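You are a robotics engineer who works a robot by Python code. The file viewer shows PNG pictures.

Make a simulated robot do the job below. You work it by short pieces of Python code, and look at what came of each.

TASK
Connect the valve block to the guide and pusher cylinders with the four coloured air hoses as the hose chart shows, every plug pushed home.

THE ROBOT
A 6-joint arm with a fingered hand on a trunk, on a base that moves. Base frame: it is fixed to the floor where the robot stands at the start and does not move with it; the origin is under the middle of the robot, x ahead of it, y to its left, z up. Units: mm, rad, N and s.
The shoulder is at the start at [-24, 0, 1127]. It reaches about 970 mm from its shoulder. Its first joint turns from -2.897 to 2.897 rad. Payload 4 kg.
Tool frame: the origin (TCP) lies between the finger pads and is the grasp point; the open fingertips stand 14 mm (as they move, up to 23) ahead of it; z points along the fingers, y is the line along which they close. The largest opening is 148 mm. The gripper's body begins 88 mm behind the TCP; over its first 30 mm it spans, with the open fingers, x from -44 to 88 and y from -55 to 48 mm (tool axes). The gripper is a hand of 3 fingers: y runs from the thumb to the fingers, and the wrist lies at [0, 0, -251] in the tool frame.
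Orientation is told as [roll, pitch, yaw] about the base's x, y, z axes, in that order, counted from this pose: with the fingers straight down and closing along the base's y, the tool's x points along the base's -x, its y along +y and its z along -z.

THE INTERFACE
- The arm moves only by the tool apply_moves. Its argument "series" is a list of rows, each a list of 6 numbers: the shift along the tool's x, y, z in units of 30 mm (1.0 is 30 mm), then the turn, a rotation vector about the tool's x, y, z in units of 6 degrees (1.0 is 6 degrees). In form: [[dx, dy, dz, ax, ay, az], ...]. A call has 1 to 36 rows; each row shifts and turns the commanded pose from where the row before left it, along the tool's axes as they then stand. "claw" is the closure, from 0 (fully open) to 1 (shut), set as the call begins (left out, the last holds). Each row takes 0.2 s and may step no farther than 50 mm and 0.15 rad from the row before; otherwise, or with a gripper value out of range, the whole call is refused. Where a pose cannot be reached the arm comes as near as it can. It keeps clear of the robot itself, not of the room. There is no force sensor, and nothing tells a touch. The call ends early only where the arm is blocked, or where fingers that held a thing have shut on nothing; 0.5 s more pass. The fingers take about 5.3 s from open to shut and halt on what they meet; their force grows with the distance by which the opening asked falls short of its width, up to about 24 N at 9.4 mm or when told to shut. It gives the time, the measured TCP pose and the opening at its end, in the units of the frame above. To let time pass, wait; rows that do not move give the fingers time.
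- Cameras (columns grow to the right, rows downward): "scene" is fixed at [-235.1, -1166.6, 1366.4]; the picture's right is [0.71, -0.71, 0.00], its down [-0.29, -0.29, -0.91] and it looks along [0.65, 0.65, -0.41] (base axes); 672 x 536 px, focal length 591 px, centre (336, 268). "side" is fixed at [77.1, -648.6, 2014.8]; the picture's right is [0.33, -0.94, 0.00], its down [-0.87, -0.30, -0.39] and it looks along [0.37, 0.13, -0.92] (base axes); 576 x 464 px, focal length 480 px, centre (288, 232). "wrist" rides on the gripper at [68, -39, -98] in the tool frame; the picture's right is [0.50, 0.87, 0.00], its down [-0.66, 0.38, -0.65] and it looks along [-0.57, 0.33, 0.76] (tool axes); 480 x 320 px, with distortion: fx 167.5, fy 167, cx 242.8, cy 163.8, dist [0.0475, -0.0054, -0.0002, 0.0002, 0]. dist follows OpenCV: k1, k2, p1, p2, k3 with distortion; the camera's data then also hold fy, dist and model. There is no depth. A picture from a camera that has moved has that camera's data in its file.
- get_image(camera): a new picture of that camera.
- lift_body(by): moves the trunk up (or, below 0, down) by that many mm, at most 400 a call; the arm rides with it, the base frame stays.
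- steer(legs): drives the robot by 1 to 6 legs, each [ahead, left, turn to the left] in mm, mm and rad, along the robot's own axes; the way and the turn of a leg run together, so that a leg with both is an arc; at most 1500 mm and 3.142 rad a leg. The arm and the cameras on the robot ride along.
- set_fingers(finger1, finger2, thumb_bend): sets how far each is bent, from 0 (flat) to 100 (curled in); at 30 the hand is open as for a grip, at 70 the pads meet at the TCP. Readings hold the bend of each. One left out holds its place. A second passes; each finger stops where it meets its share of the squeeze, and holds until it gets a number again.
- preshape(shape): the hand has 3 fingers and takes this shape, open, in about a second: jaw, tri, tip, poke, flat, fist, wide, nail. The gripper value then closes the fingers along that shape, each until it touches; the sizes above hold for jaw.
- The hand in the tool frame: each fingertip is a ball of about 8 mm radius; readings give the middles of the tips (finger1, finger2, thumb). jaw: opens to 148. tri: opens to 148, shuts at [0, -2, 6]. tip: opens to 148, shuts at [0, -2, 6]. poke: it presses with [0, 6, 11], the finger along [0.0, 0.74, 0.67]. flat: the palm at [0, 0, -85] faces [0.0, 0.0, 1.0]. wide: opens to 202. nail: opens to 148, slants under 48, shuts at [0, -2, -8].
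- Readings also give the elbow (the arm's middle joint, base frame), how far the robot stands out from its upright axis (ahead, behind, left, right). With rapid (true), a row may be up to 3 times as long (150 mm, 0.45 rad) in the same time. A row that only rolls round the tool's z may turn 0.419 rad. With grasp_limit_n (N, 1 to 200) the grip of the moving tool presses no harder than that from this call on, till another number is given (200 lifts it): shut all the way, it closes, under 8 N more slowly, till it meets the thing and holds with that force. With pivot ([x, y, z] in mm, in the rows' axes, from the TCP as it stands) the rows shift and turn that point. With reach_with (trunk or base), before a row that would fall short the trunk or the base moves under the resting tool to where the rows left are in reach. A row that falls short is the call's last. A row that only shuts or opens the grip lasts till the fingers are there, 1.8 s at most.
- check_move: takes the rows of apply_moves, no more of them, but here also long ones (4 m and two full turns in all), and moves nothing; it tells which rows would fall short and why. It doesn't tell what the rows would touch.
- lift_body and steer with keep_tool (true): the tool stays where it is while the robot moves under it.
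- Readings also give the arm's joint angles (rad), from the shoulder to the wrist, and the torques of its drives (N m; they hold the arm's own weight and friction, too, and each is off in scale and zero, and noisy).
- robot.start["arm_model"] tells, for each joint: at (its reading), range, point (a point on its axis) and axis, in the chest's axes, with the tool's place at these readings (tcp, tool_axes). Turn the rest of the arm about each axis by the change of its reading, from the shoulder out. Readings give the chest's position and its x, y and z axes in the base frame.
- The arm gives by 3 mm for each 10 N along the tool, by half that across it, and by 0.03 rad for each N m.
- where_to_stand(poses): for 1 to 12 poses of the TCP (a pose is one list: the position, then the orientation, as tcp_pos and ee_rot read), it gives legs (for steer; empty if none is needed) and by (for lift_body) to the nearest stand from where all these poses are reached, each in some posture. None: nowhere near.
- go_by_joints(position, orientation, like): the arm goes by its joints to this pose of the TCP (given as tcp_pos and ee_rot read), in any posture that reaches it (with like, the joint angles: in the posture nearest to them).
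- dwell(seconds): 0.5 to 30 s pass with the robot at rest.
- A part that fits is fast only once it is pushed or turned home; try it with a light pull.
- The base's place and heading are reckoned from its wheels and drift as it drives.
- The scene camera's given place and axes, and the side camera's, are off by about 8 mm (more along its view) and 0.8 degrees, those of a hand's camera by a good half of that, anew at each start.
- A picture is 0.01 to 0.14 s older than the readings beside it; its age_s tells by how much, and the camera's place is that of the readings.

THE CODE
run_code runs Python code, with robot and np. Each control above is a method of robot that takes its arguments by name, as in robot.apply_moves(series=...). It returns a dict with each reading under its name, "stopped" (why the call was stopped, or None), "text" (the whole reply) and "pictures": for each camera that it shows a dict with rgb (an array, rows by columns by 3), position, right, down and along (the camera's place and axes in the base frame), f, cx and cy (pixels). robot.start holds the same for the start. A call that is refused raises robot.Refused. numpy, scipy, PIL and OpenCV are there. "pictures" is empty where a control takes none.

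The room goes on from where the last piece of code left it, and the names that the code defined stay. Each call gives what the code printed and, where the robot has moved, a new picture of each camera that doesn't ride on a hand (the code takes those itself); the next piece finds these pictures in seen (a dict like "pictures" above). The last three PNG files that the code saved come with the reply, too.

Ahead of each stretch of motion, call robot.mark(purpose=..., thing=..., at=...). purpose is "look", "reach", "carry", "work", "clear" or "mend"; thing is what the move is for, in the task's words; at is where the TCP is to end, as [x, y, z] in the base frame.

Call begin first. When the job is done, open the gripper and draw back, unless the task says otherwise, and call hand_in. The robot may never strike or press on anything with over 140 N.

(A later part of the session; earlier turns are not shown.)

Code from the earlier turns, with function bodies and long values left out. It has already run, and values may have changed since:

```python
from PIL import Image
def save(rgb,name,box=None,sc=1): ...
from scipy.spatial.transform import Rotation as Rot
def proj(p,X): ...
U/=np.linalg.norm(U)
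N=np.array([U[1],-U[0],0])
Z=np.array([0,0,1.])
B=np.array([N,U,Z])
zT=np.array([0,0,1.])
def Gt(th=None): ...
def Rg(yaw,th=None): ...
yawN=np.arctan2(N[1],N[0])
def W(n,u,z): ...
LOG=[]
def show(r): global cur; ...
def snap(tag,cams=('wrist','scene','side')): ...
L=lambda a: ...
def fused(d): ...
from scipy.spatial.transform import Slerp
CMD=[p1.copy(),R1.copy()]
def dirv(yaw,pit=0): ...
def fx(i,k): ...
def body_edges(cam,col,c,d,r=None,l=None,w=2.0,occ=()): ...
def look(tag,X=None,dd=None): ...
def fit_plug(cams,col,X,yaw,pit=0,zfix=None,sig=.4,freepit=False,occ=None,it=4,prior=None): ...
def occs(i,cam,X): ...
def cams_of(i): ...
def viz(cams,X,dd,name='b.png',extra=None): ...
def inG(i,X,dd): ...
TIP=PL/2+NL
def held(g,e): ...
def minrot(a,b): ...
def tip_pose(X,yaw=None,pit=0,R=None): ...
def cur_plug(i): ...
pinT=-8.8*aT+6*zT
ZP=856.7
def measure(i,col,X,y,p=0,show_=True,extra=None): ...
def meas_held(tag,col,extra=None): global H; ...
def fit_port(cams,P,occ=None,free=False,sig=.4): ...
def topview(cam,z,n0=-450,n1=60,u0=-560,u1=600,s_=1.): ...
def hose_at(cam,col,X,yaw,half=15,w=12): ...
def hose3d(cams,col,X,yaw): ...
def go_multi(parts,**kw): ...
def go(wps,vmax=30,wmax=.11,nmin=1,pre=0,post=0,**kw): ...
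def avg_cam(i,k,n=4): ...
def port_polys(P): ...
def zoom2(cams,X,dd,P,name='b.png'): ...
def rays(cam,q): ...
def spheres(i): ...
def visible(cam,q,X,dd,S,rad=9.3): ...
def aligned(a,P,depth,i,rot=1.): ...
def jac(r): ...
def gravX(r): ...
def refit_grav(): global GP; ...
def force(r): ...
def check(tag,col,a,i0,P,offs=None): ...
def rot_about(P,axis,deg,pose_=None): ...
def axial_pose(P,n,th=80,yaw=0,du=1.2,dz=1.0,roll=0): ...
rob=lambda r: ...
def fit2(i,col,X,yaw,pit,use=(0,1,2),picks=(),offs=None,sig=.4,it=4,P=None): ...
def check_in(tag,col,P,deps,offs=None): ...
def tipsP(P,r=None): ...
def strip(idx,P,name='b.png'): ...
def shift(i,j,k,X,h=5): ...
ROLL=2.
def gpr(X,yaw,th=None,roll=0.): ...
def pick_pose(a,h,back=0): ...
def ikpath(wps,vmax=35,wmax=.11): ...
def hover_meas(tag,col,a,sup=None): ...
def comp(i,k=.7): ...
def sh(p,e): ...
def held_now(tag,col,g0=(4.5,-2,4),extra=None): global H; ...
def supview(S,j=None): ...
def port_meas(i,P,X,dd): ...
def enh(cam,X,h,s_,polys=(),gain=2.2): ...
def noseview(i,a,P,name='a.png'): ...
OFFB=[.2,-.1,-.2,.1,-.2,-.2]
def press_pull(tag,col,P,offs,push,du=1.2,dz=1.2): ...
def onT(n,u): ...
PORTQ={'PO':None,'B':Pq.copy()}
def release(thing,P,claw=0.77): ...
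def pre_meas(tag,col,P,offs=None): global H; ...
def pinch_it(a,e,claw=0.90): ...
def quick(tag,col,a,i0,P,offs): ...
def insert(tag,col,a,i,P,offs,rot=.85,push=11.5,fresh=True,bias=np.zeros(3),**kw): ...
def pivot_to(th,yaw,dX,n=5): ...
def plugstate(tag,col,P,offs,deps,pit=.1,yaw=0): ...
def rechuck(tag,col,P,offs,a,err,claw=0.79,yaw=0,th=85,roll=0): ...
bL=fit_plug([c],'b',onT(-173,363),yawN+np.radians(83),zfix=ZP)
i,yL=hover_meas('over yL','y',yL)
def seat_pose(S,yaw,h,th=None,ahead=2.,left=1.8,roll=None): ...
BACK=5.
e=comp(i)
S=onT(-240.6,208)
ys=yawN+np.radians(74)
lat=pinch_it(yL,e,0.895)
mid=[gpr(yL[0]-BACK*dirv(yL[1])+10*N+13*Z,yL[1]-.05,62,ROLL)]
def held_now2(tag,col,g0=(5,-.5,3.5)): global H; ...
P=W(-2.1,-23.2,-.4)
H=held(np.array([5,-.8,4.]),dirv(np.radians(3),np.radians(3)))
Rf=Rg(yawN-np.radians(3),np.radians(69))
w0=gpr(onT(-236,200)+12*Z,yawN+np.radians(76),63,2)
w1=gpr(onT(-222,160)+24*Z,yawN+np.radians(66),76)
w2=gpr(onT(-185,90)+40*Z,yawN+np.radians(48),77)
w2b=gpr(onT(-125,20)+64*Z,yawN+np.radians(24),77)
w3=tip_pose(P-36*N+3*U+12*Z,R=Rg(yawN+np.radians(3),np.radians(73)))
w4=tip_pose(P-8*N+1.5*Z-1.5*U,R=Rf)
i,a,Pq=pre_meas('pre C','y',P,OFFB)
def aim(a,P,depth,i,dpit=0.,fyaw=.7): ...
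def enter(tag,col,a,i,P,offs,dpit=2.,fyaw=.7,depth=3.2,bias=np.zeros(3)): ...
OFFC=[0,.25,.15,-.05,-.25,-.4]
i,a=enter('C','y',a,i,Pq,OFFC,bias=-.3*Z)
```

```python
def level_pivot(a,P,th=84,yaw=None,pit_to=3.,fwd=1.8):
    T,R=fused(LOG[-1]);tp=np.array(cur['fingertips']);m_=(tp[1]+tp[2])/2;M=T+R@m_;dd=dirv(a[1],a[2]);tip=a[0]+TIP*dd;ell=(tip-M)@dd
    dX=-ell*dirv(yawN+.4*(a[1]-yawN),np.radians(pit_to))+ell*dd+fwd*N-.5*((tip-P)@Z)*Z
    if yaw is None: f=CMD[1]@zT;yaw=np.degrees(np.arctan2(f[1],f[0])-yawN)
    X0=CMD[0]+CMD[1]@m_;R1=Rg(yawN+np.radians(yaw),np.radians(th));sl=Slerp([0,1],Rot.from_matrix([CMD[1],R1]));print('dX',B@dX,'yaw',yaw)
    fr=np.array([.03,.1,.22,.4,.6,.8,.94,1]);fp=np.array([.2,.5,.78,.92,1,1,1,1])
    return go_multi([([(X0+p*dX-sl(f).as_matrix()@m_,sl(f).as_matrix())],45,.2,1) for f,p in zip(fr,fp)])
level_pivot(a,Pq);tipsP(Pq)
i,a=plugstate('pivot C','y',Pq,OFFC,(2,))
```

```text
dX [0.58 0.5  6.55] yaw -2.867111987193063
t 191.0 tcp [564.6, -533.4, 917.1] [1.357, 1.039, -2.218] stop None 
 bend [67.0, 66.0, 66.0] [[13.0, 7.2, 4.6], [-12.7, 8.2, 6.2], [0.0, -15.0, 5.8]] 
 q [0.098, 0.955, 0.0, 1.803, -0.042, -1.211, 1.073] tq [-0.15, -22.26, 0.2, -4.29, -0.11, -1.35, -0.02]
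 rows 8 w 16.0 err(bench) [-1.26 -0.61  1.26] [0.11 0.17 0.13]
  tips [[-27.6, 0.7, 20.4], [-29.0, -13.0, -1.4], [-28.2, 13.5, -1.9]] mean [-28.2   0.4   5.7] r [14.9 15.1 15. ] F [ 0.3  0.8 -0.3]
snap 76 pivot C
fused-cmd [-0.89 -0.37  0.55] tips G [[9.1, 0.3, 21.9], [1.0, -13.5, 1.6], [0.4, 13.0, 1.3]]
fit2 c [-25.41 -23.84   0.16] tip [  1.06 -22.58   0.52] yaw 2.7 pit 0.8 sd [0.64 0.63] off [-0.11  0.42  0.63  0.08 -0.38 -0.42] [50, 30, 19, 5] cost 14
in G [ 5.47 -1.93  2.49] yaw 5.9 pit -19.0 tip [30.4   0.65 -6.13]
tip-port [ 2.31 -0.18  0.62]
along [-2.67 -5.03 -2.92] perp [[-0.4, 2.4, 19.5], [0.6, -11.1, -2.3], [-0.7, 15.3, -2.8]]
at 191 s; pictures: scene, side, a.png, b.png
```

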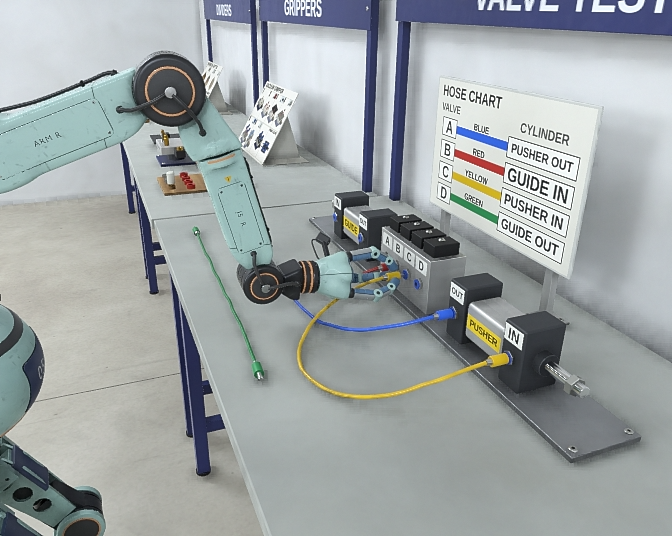

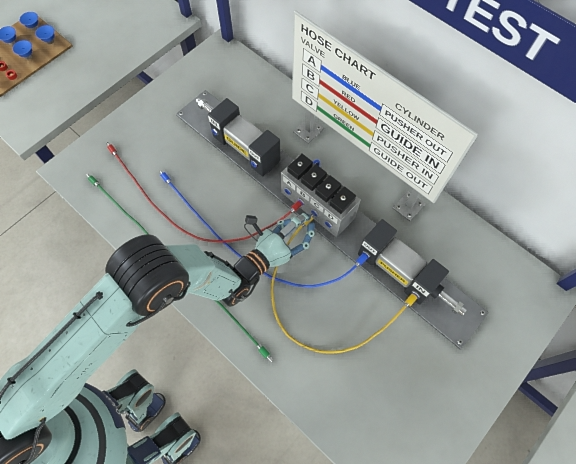

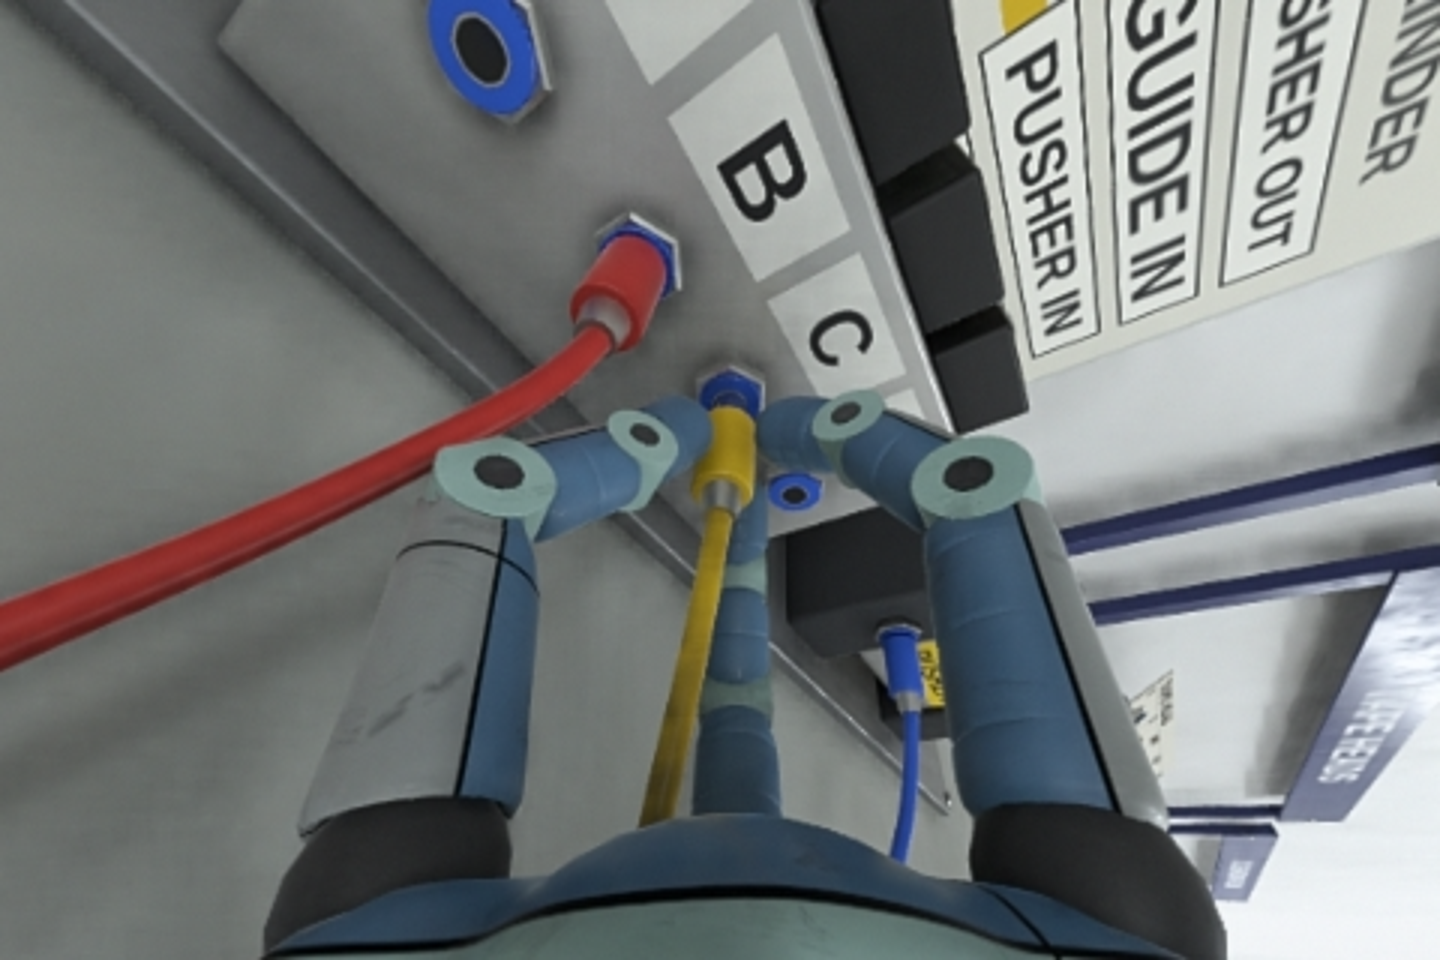

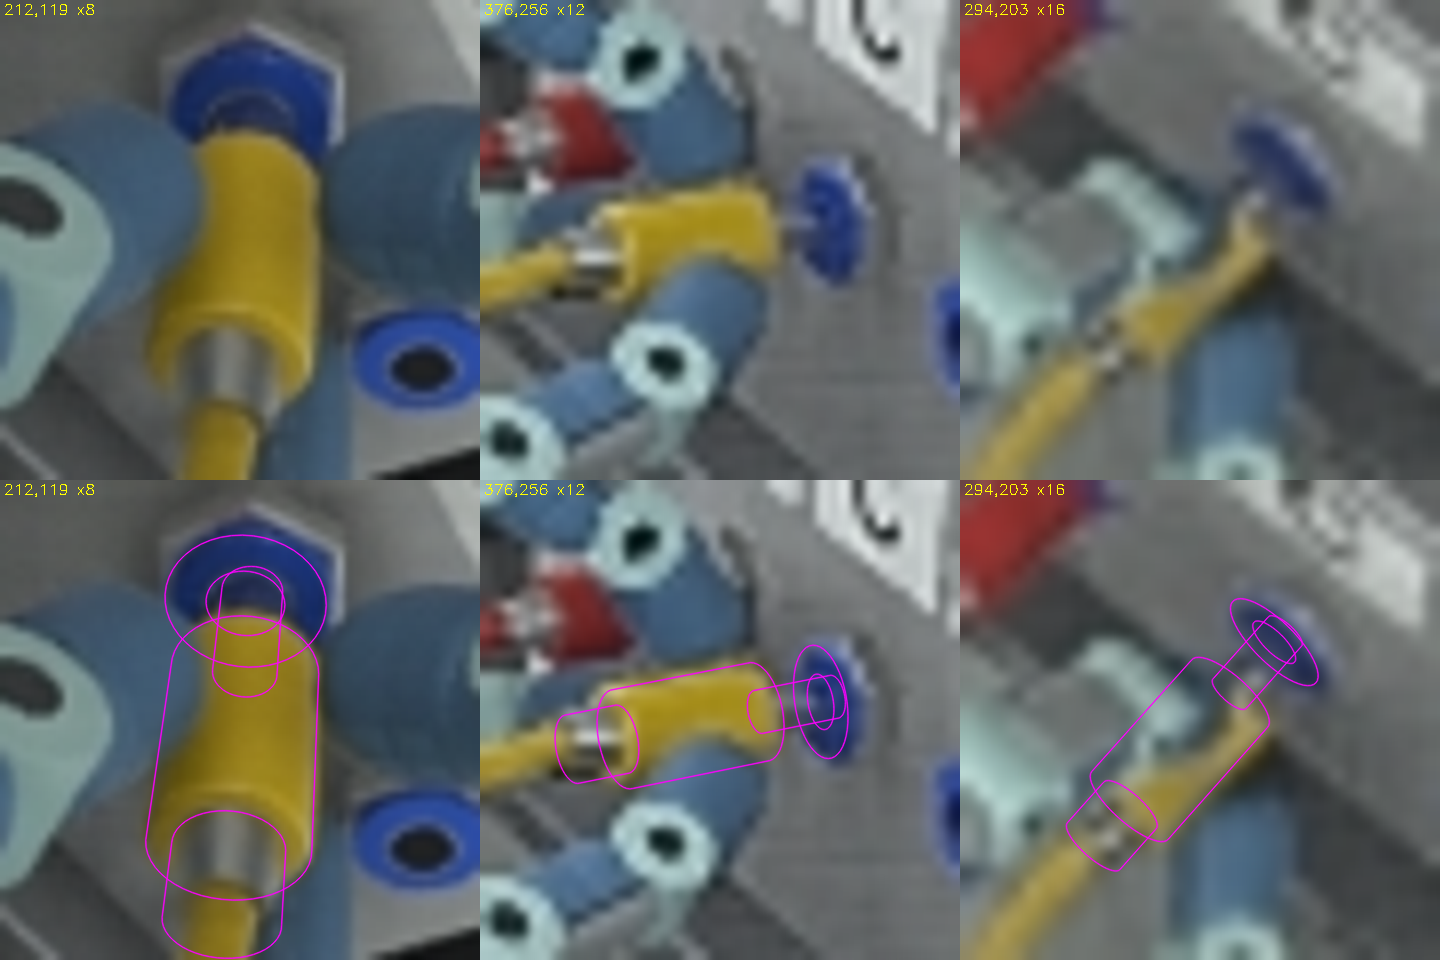

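```python
go([(CMD[0]+10*N-1.8*Z+.5*U,CMD[1])],nmin=3,pre=1,claw=1,grasp_limit_n=10);tipsP(Pq)
i,a=plugstate('push C','y',Pq,OFFC,(8,),pit=.04)
```

```text
t 192.2 tcp [573.3, -536.3, 914.6] [1.357, 1.038, -2.22] stop None 
 bend [70.0, 67.0, 66.0] [[10.2, 3.9, 3.1], [-11.0, 9.3, 4.7], [-0.1, -14.1, 5.3]] 
 q [0.093, 0.97, 0.0, 1.768, -0.037, -1.19, 1.072] tq [-0.52, -24.47, 0.18, -7.25, -0.1, -1.48, 0.06]
 rows 4 w 15.3 err(bench) [-2.13 -0.26  0.56] [0.06 0.18 0.01]
  tips [[-20.3, 3.1, 14.1], [-21.1, -12.2, -1.7], [-19.5, 13.5, -4.0]] mean [-20.3   1.5   2.8] r [10.9 14.4 14.1] F [ 8.9  0.3 -0.7]
snap 77 push C
fused-cmd [-2.43  0.43  0.4 ] tips G [[6.0, 1.7, 18.9], [0.6, -13.6, 4.1], [0.1, 12.2, 1.8]]
fit2 c [-18.75 -22.75  -0.96] tip [  7.69 -22.09   0.71] yaw 1.4 pit 3.6 sd [0.74 1.04] off [-0.52  0.65  0.51 -0.32 -0.19 -0.29] [36, 30, 11, 8] cost 12
in G [ 4.07 -2.23  3.89] yaw 4.5 pit -16.2 tip [29.45 -0.24 -3.48]
tip-port [8.94 0.31 0.81]
along [-2.05 -4.28 -2.14] perp [[-1.0, 4.1, 14.9], [0.3, -11.0, -0.8], [-0.2, 14.6, -3.2]]
at 192 s; pictures: scene, side, a.png, b.png
```

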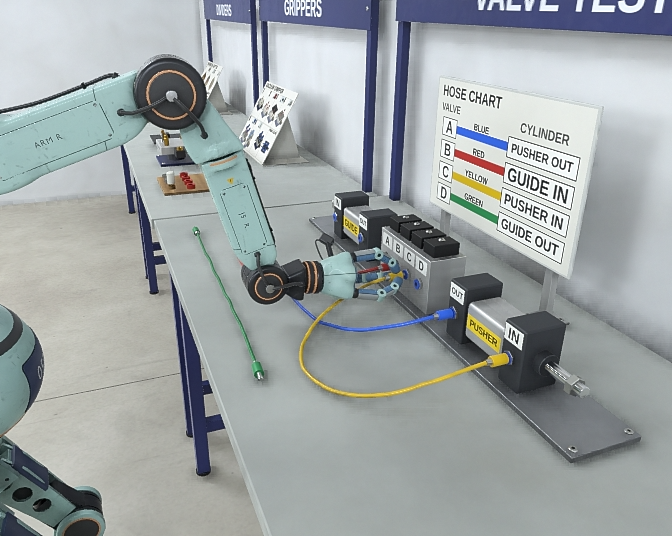

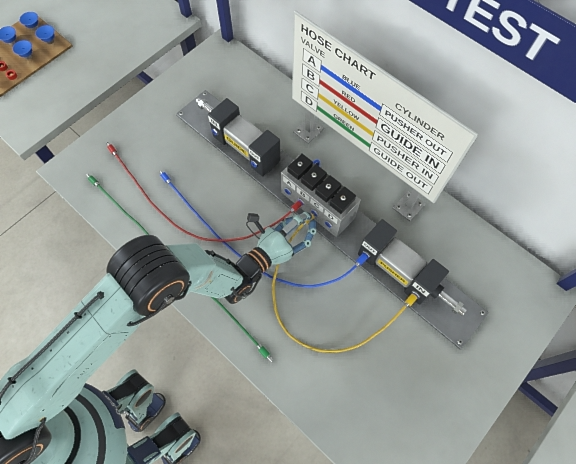

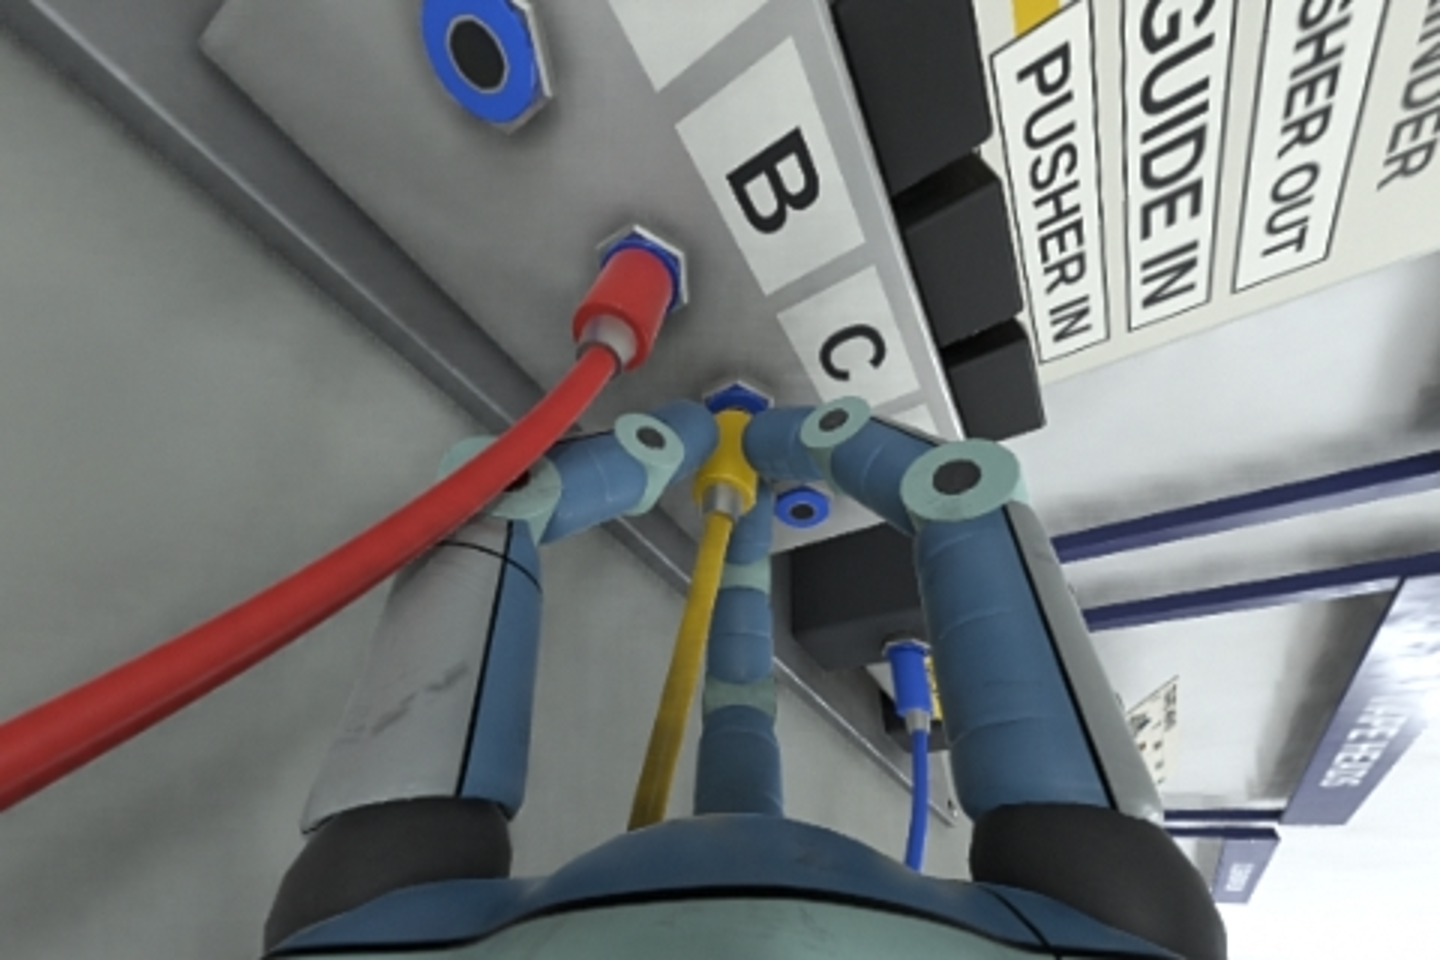

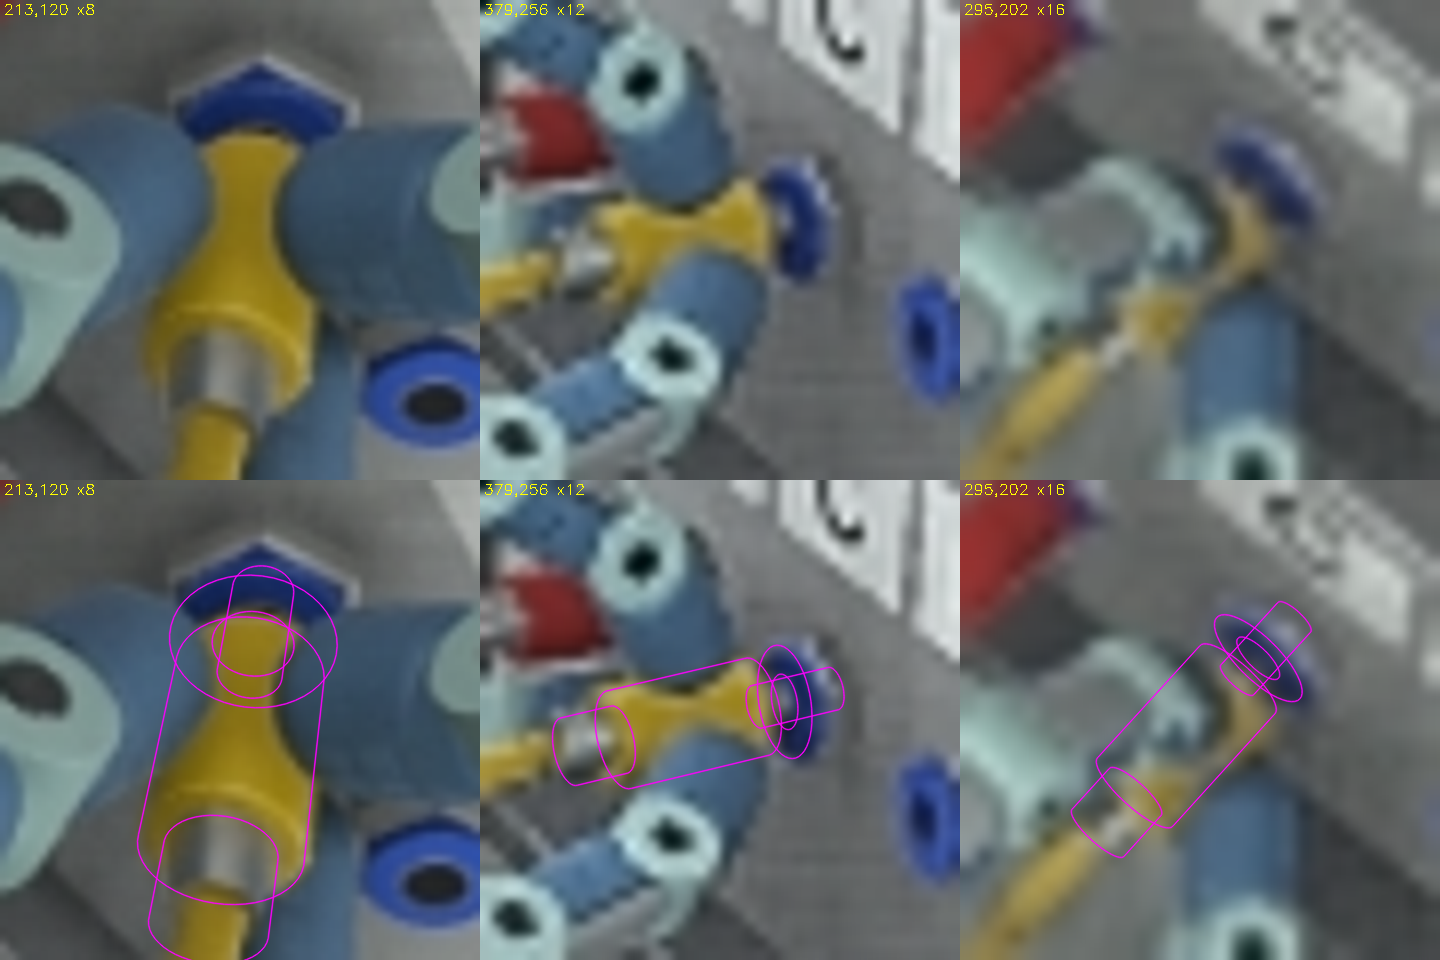

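```python
def rechuck(tag,col,P,offs,a,err,claw=0.80,yaw=0,th=85,roll=0):
    dd=dirv(a[1],a[2]);g=B@(a[0]-4.5*dd-P);t=axial_pose(P,g[0]-1.2-err[0],th,yaw,du=.6*g[1]-err[1],dz=.6*g[2]-err[2],roll=roll);dep=(a[0]+TIP*dd-P)@N
    go_multi([([(CMD[0]-1.5*N,CMD[1])],30,.11,2),([t],30,.11,3)],claw=claw);x=tipsP(P)
    if np.hypot(*np.array(cur['fingertips'])[:,:2].T).min()<19: print('NOT OPEN');plugstate('open '+tag,col,P,offs,(dep,),pit=.05);return None
    go_multi([3],claw=1,grasp_limit_n=14);tipsP(P)
    i,a=plugstate('chuck '+tag,col,P,offs,(dep,),pit=.05);r_=np.hypot(*np.array(cur['fingertips'])[:,:2].T)
    if (a[0]+TIP*dirv(a[1],a[2])-P)@N<5 or r_.min()<10.5: print('CHECK');return None
    return a
a=rechuck('C','y',Pq,OFFC,a,(.6,.7,-.5),yaw=-1)
if a: press_pull('C','y',Pq,OFFC,15,du=.8,dz=1.3)
```

```text
t 194.3 tcp [570.2, -537.2, 910.0] [1.405, 1.035, -2.153] stop None 
 bend [62.0, 62.0, 62.0] [[20.0, 10.8, 6.4], [-19.3, 11.4, 6.3], [0.1, -22.3, 5.9]] 
 q [0.113, 0.986, 0.0, 1.766, -0.087, -1.23, 1.079] tq [0.44, -22.67, 0.17, -3.95, 0.15, -1.17, 0.05]
 rows 5 w 30.1 err(bench) [ 1.68  0.38 -1.19] [-0.35 -0.16 -0.39]
  tips [[-18.8, 0.1, 21.2], [-22.2, -20.2, -12.3], [-21.7, 18.7, -12.6]] mean [-20.9  -0.5  -1.2] r [22.7 22.4 22.3] F [ 0.  -0.2 -1. ]
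t 196.3 tcp [570.4, -537.1, 909.7] [1.401, 1.035, -2.153] stop None 
 bend [67.0, 68.0, 67.0] [[11.5, 6.6, 4.5], [-11.3, 5.5, 5.9], [-0.8, -12.7, 5.5]] 
 q [0.113, 0.988, 0.0, 1.766, -0.089, -1.229, 1.079] tq [1.09, -22.87, 0.34, -4.14, 0.29, -1.28, 0.04]
 rows 3 w 12.1 err(bench) [ 1.83  0.55 -1.49] [-0.34 -0.04 -0.19]
  tips [[-21.3, -0.3, 11.6], [-21.9, -10.9, -8.7], [-21.9, 10.1, -8.8]] mean [-21.7  -0.4  -2. ] r [13.3 12.6 12.7] F [ 0.  -0.9 -0.5]
snap 78 chuck C
fused-cmd [ 2.18  0.73 -1.1 ] tips G [[8.3, 0.0, 20.5], [0.7, -10.4, 1.6], [0.3, 10.6, 1.8]]
fit2 c [-17.94 -24.11  -1.42] tip [  8.43 -22.18   0.21] yaw 4.2 pit 3.5 sd [0.55 0.63] off [-0.    0.63  0.64  0.12 -0.52 -0.64] [39, 31, 11, 15] cost 15
in G [ 7.55 -1.33  6.53] yaw 5.6 pit -17.4 tip [32.71  1.16 -1.4 ]
tip-port [9.68 0.23 0.31]
along [-3.31 -5.91 -4.33] perp [[-1.0, 1.8, 13.5], [1.0, -8.6, -6.6], [-0.5, 12.3, -6.8]]
t 197.3 tcp [577.4, -540.8, 911.3] [1.396, 1.036, -2.159] stop None 
 bend [67.0, 68.0, 67.0] [[11.5, 7.9, 4.6], [-10.9, 6.5, 5.3], [0.0, -12.2, 4.8]] 
 q [0.11, 0.995, 0.0, 1.735, -0.086, -1.201, 1.08] tq [0.85, -27.1, 0.24, -10.34, 0.28, -1.94, 0.08]
 rows 4 w 13.2 err(bench) [-5.28 -0.82 -1.19] [-0.25  0.09 -0.29]
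  tips [[-13.3, -2.1, 13.8], [-14.6, -12.1, -6.2], [-14.6, 9.5, -6.2]] mean [-14.1  -1.6   0.5] r [14.  12.7 12.2] F [16.1 -1.2  0.7]
snap 79 press C
fused-cmd [-5.47 -0.08 -1.09] tips G [[8.7, -1.1, 21.0], [0.5, -11.1, 2.7], [0.1, 10.6, 3.0]]
fit2 c [-12.86 -23.74  -0.44] tip [ 13.6  -22.22   0.06] yaw 3.3 pit 1.1 sd [0.52 0.55] off [-0.72  0.4   0.8   0.17 -0.33 -0.47] [42, 33, 10, 5] cost 16
  tip-port [14.84  0.19  0.16]
tips [[-13.4, -1.3, 13.9], [-14.8, -11.4, -6.1], [-14.8, 10.3, -6.1]]
t 198.2 tcp [575.4, -538.2, 910.4] [1.402, 1.035, -2.157] stop None 
 bend [67.0, 68.0, 67.0] [[11.5, 7.9, 4.6], [-10.9, 6.5, 5.3], [-0.2, -12.8, 5.9]] 
 q [0.112, 0.988, 0.0, 1.752, -0.086, -1.215, 1.079] tq [1.95, -22.76, 0.19, -1.44, 0.31, -1.65, 0.06]
 rows 3 w 12.4 err(bench) [ 4.32  0.76 -2.09] [-0.34 -0.07 -0.47]
  tips [[-16.2, -0.5, 12.9], [-17.5, -10.6, -7.1], [-16.3, 11.5, -7.7]] mean [-16.7   0.1  -0.6] r [14.  12.7 12.8] F [-10.7  -0.7   2. ]
snap 80 pull C
fused-cmd [ 4.66  0.18 -1.51] tips G [[8.7, -1.1, 21.0], [0.5, -11.1, 2.7], [0.9, 11.0, 2.0]]
fit2 c [-13.39 -23.66  -0.37] tip [ 13.07 -22.26  -0.08] yaw 3.0 pit 0.6 sd [0.49 0.5 ] off [ 0.01  0.32  0.63  0.29 -0.37 -0.81] [41, 33, 10, 11] cost 15
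  tip-port [14.32  0.15  0.02]
tips [[-15.8, -1.0, 13.5], [-17.1, -11.1, -6.5], [-16.0, 10.9, -7.1]]
shift px [-0.08 -0.14] along N mm -0.11972396482851139
at 198 s; pictures: scene, side, a.png, b.png, c.png
```

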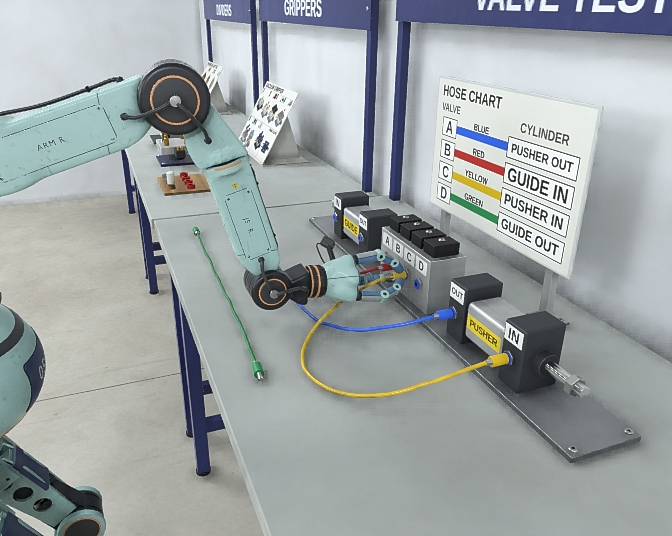

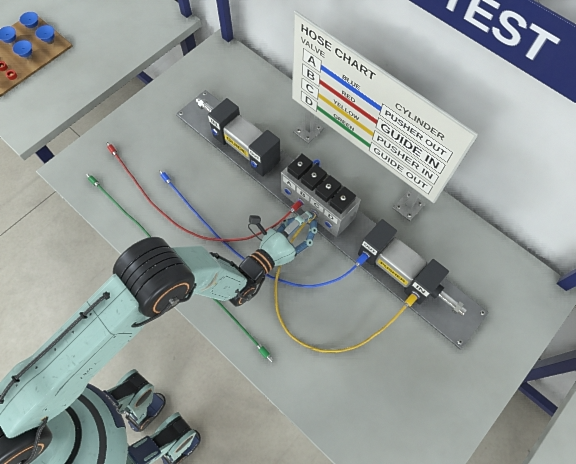

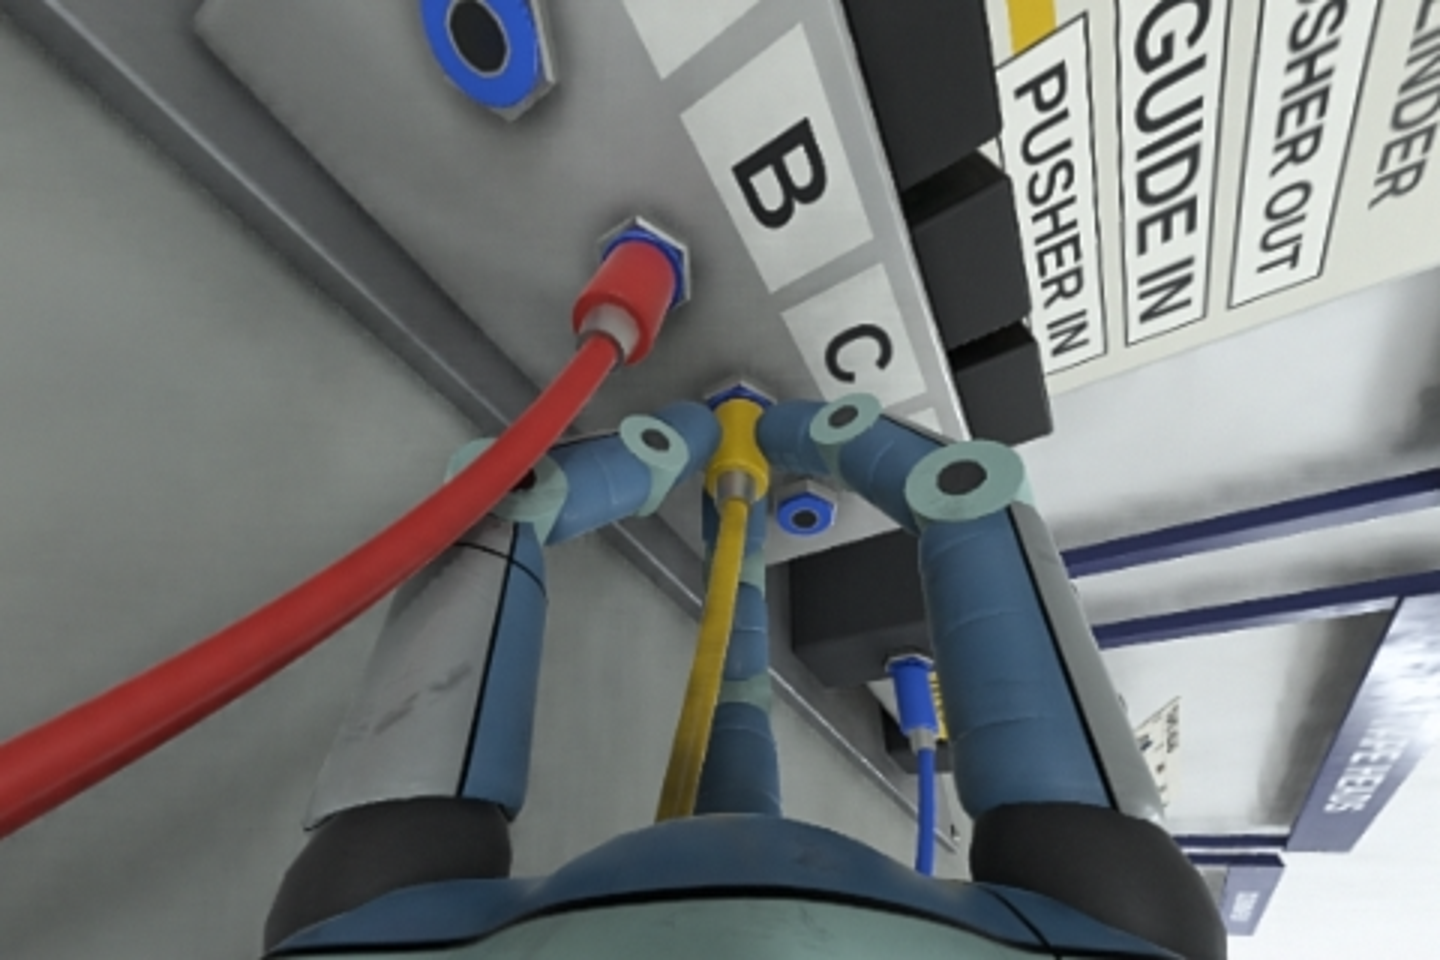

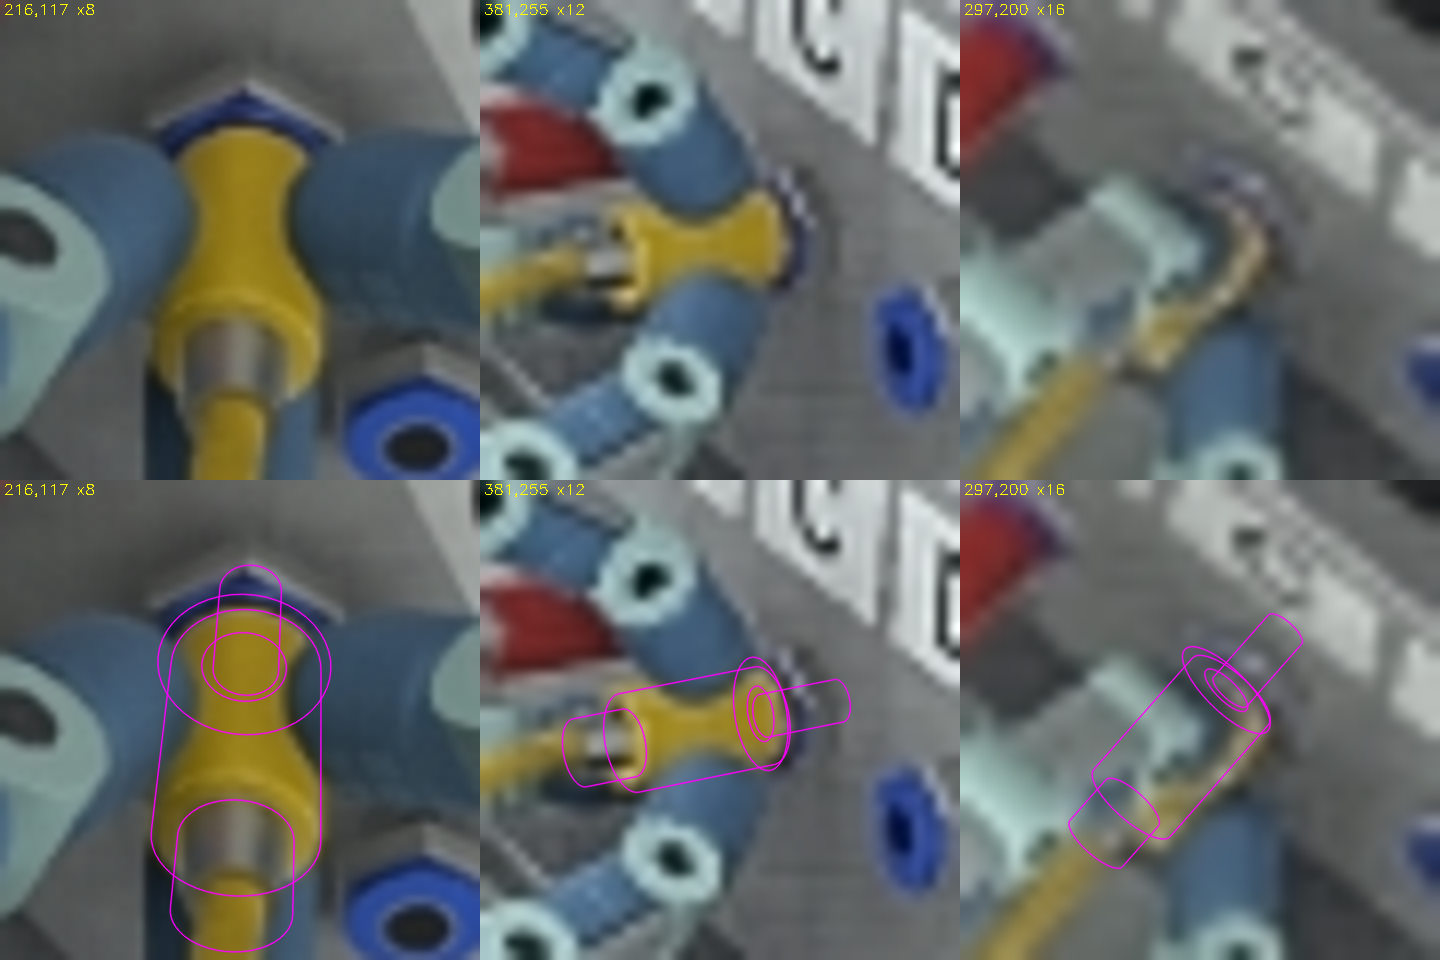

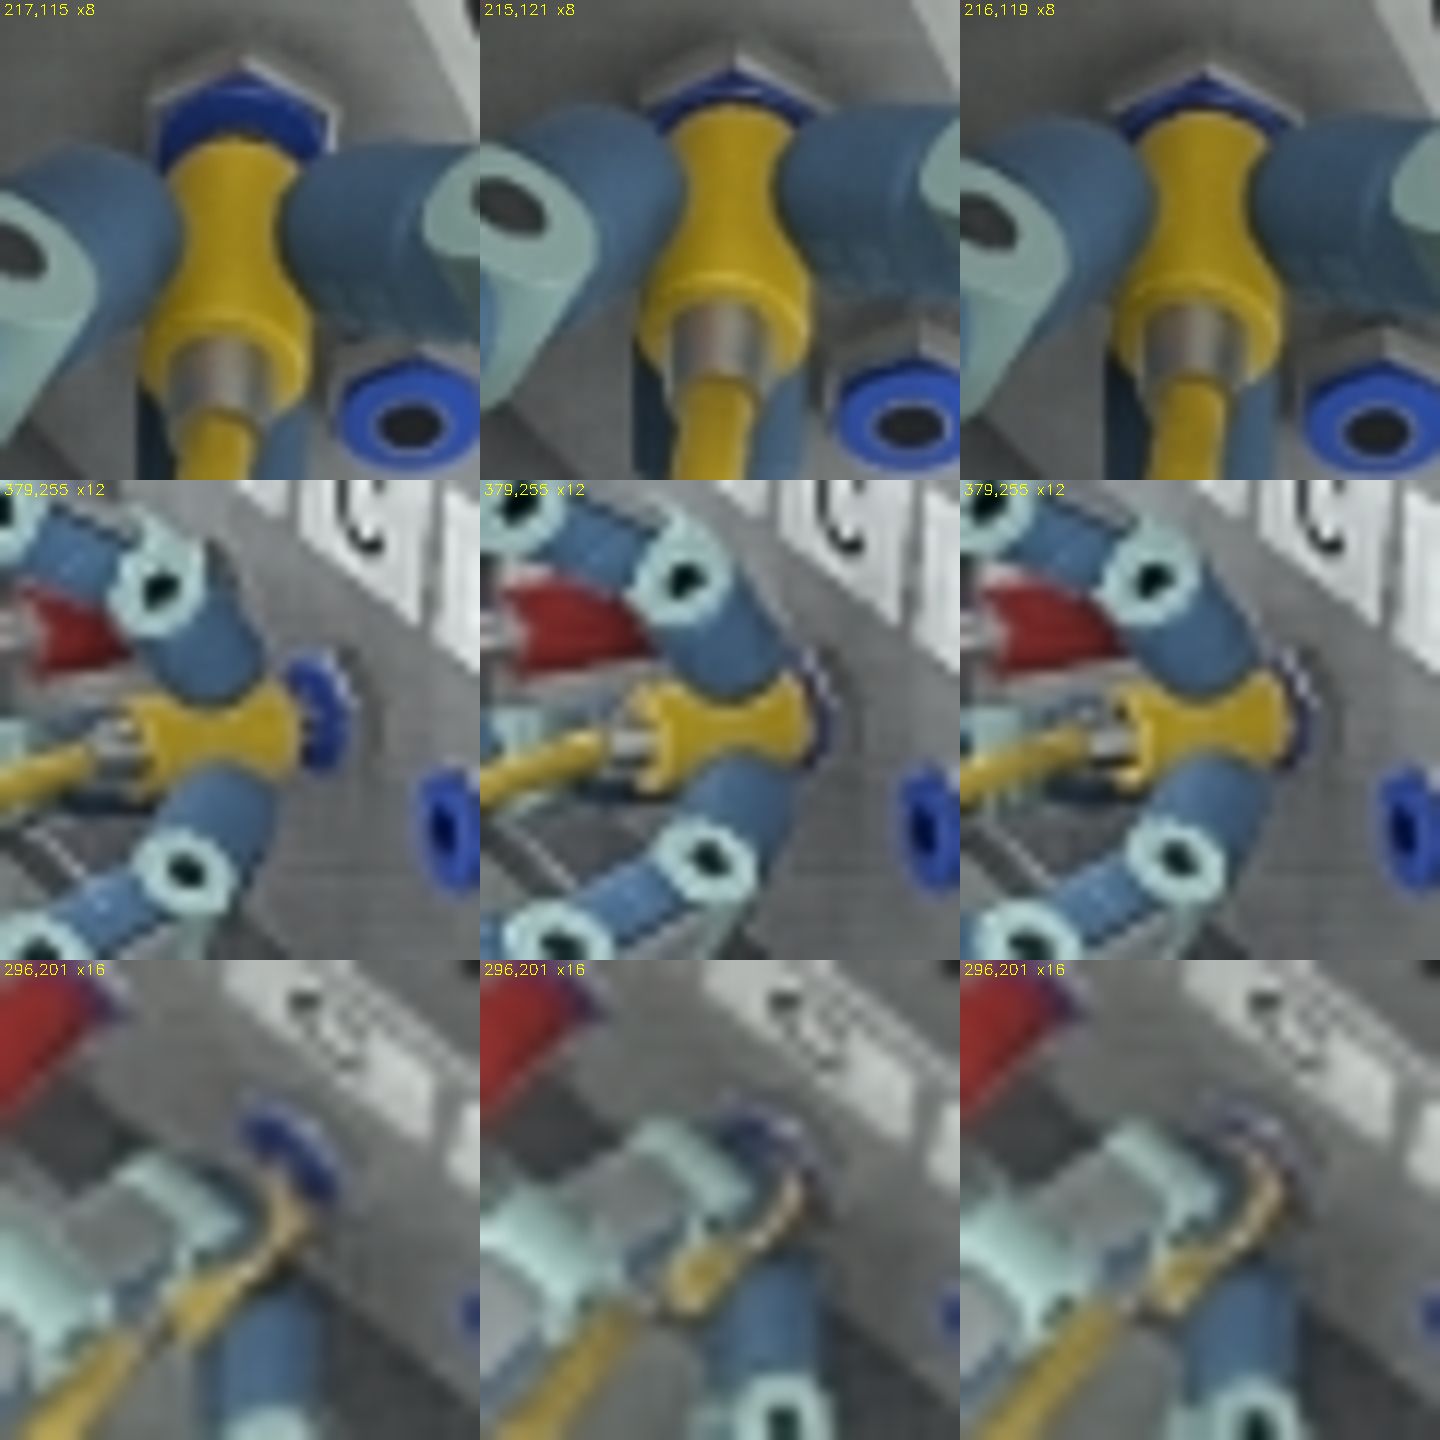

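```python
PORTQ['C']=Pq.copy()
release('yellow hose plug in valve C',Pq,claw=0.80)
go([gpr(Pq-30*N+16*Z-2*U,yawN+np.radians(5),81),gpr(Pq-55*N+55*Z,yawN+np.radians(16),72)],vmax=25)
snap('clear C');i=len(LOG)-1;save(LOG[i]['wrist']['rgb'],'a.png',None,2);print(force(cur))
Image.fromarray(topview(fx(i,'side'),ZP,s_=1.25)).save('c.png')
c=fx(i,'side');bL=fit_plug([c],'b',bL[0],bL[1],zfix=ZP)
```

```text
t 199.3 tcp [574.6, -539.2, 912.5] [1.404, 1.035, -2.155] stop None 
 bend [62.0, 62.0, 62.0] [[19.6, 12.1, 5.6], [-20.1, 12.0, 6.5], [-0.1, -23.0, 5.7]] 
 q [0.11, 0.986, 0.0, 1.751, -0.086, -1.213, 1.079] tq [0.5, -22.59, 0.23, -4.23, 0.1, -1.27, 0.04]
 rows 3 w 29.9 err(bench) [-0.01 -0.48  0.01] [-0.35 -0.13 -0.45]
  tips [[-14.7, -1.3, 24.0], [-17.3, -21.2, -10.2], [-17.1, 19.1, -10.6]] mean [-16.4  -1.1   1.1] r [23.  23.4 23. ] F [ 0.  -0.1 -0.6]
t 200.8 tcp [542.6, -524.9, 975.1] [0.996, 0.971, -2.198] stop None 
 bend [62.0, 62.0, 62.0] [[19.6, 12.1, 5.6], [-20.0, 10.7, 5.8], [-0.1, -23.0, 5.7]] 
 q [0.264, 0.705, 0.0, 1.88, -0.668, -0.918, 1.354] tq [1.18, -21.05, 0.27, -4.97, 0.23, -1.2, 0.11]
 rows 5 w 30.2 err(bench) [ 0.57  0.45 -1.06] [ 0.17 -0.09 -0.09]
snap 81 clear C
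[-0.95 -0.02  0.14]
plug [ 591.22 -127.65  856.7 ] [-174.06  360.4   -54.34] yaw 80.96212573488906 pit -4.794549037582783e-06 off [ 0. -0.] [15]
at 201 s; pictures: scene, side, a.png, c.png
```

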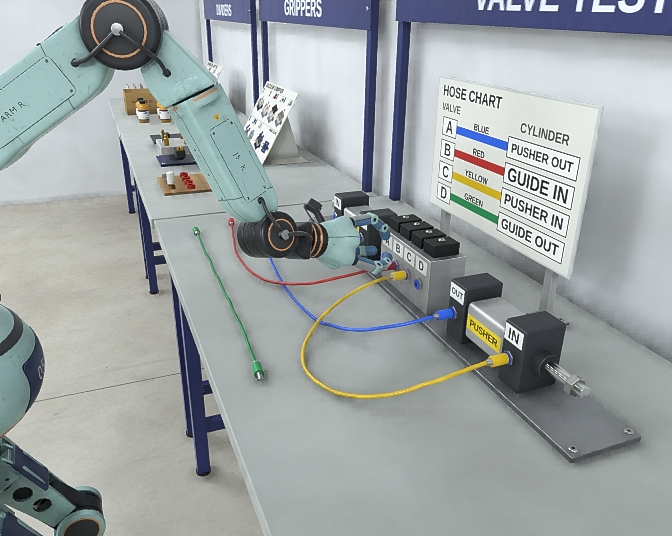

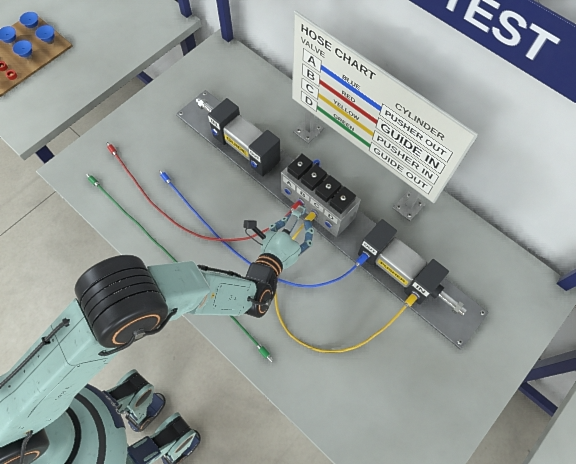

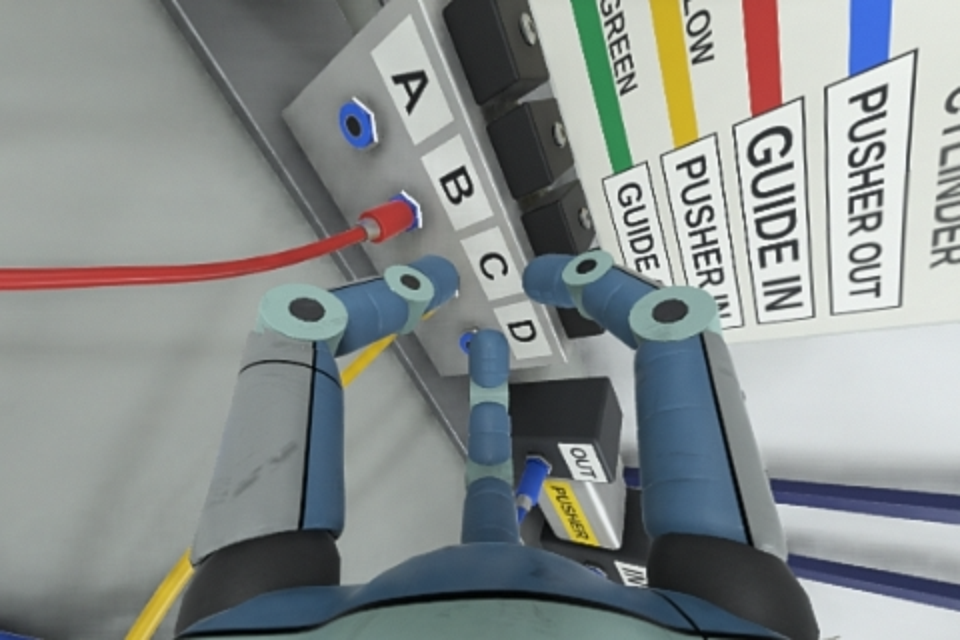

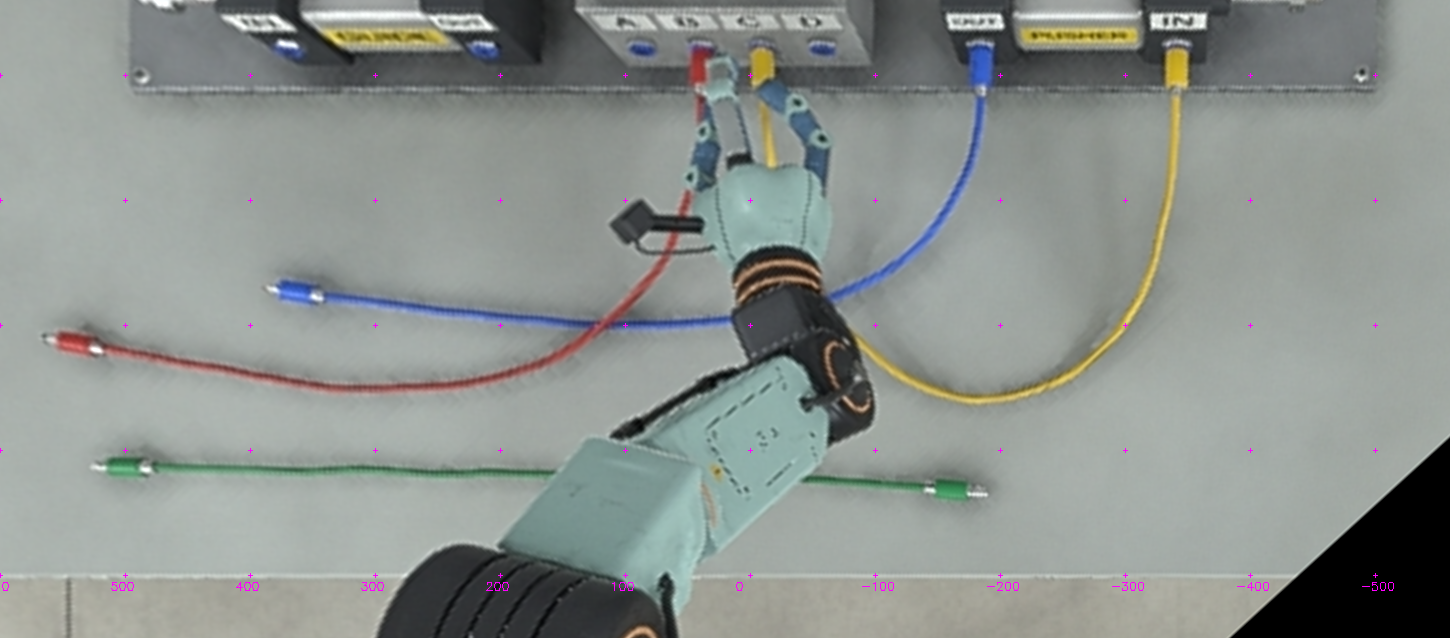

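```python
bL=(bL[0]+4*U,bL[1],0)
w2=gpr(W(-125,170,55),yawN+np.radians(52),66);w3=pick_pose(bL,28,6)
ikpath([w2,w3])
robot.mark(purpose='reach',thing='blue hose, free plug',at=L(pick_pose(bL,0.5)[0]))
go([w2,w3],vmax=36,wmax=.11,claw=0.775)
i,bL=hover_meas('over bL','b',bL)
cams=cams_of(i)
for u,n,y in ((330,-249,87),(350,-248,85),(370,-245,82),(390,-242,80),(410,-238,78)):
    print(u,proj(cams[0],onT(n,u))*3)
    hose_at(cams[0],'r',onT(n,u),yawN+np.radians(y),half=9);hose_at(fx(81,'side'),'r',onT(n,u-4),yawN+np.radians(y),half=12)
```

```text
rows 15 err 0.0 min [-0.16  0.66  0.    1.55 -1.58 -1.01  1.36] max [ 0.26  0.92  0.    1.91 -0.71 -0.92  1.7 ] step [0.05 0.05 0.   0.05 0.12 0.01 0.05]
t 204.2 tcp [588.2, -134.5, 895.6] [0.763, 0.915, -1.249] stop None 
 bend [61.0, 61.0, 61.0] [[22.0, 12.3, 5.5], [-21.5, 12.3, 5.9], [0.4, -25.2, 6.9]] 
 q [-0.159, 0.922, 0.0, 1.545, -1.576, -1.011, 1.7] tq [-0.45, -23.16, 0.2, -5.3, 0.54, -1.03, 0.09]
 rows 15 w 33.4 err(bench) [1.6  0.96 0.37] [-0.19 -0.18  0.01]
snap 82 over bL
fused-cmd [ 1.08  0.59 -0.51]
plug [ 592.63 -122.9   856.7 ] [-174.68  365.32  -54.34] yaw 81.55945113044598 pit 0.0003309260303968278 off [-0.13  0.16 -0.    0.   -0.93 -0.69] [31, 0, 9]
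330 [311.5  372.29]
hose [-250.59  330.08  -59.14] yaw 89.1 width 5.4
hose [-250.1   326.06  -59.14] yaw 89.7 width 8.1
350 [382.41 303.19]
hose [-249.29  350.11  -59.14] yaw 82.5 width 5.5
hose [-248.61  346.05  -59.14] yaw 81.7 width 8.0
370 [449.21 252.94]
hose [-246.21  370.17  -59.14] yaw 80.6 width 5.5
hose [-245.44  366.06  -59.14] yaw 80.6 width 8.1
390 [504.16 210.89]
hose [-242.78  390.14  -59.14] yaw 80.7 width 5.5
hose [-241.96  385.99  -59.14] yaw 80.0 width 8.1
410 [553.37 178.56]
hose [-239.34  410.28  -59.14] yaw 78.7 width 5.4
hose [-238.35  406.08  -59.14] yaw 78.8 width 8.0
at 204 s; pictures: scene, side, b.png, a.png
```

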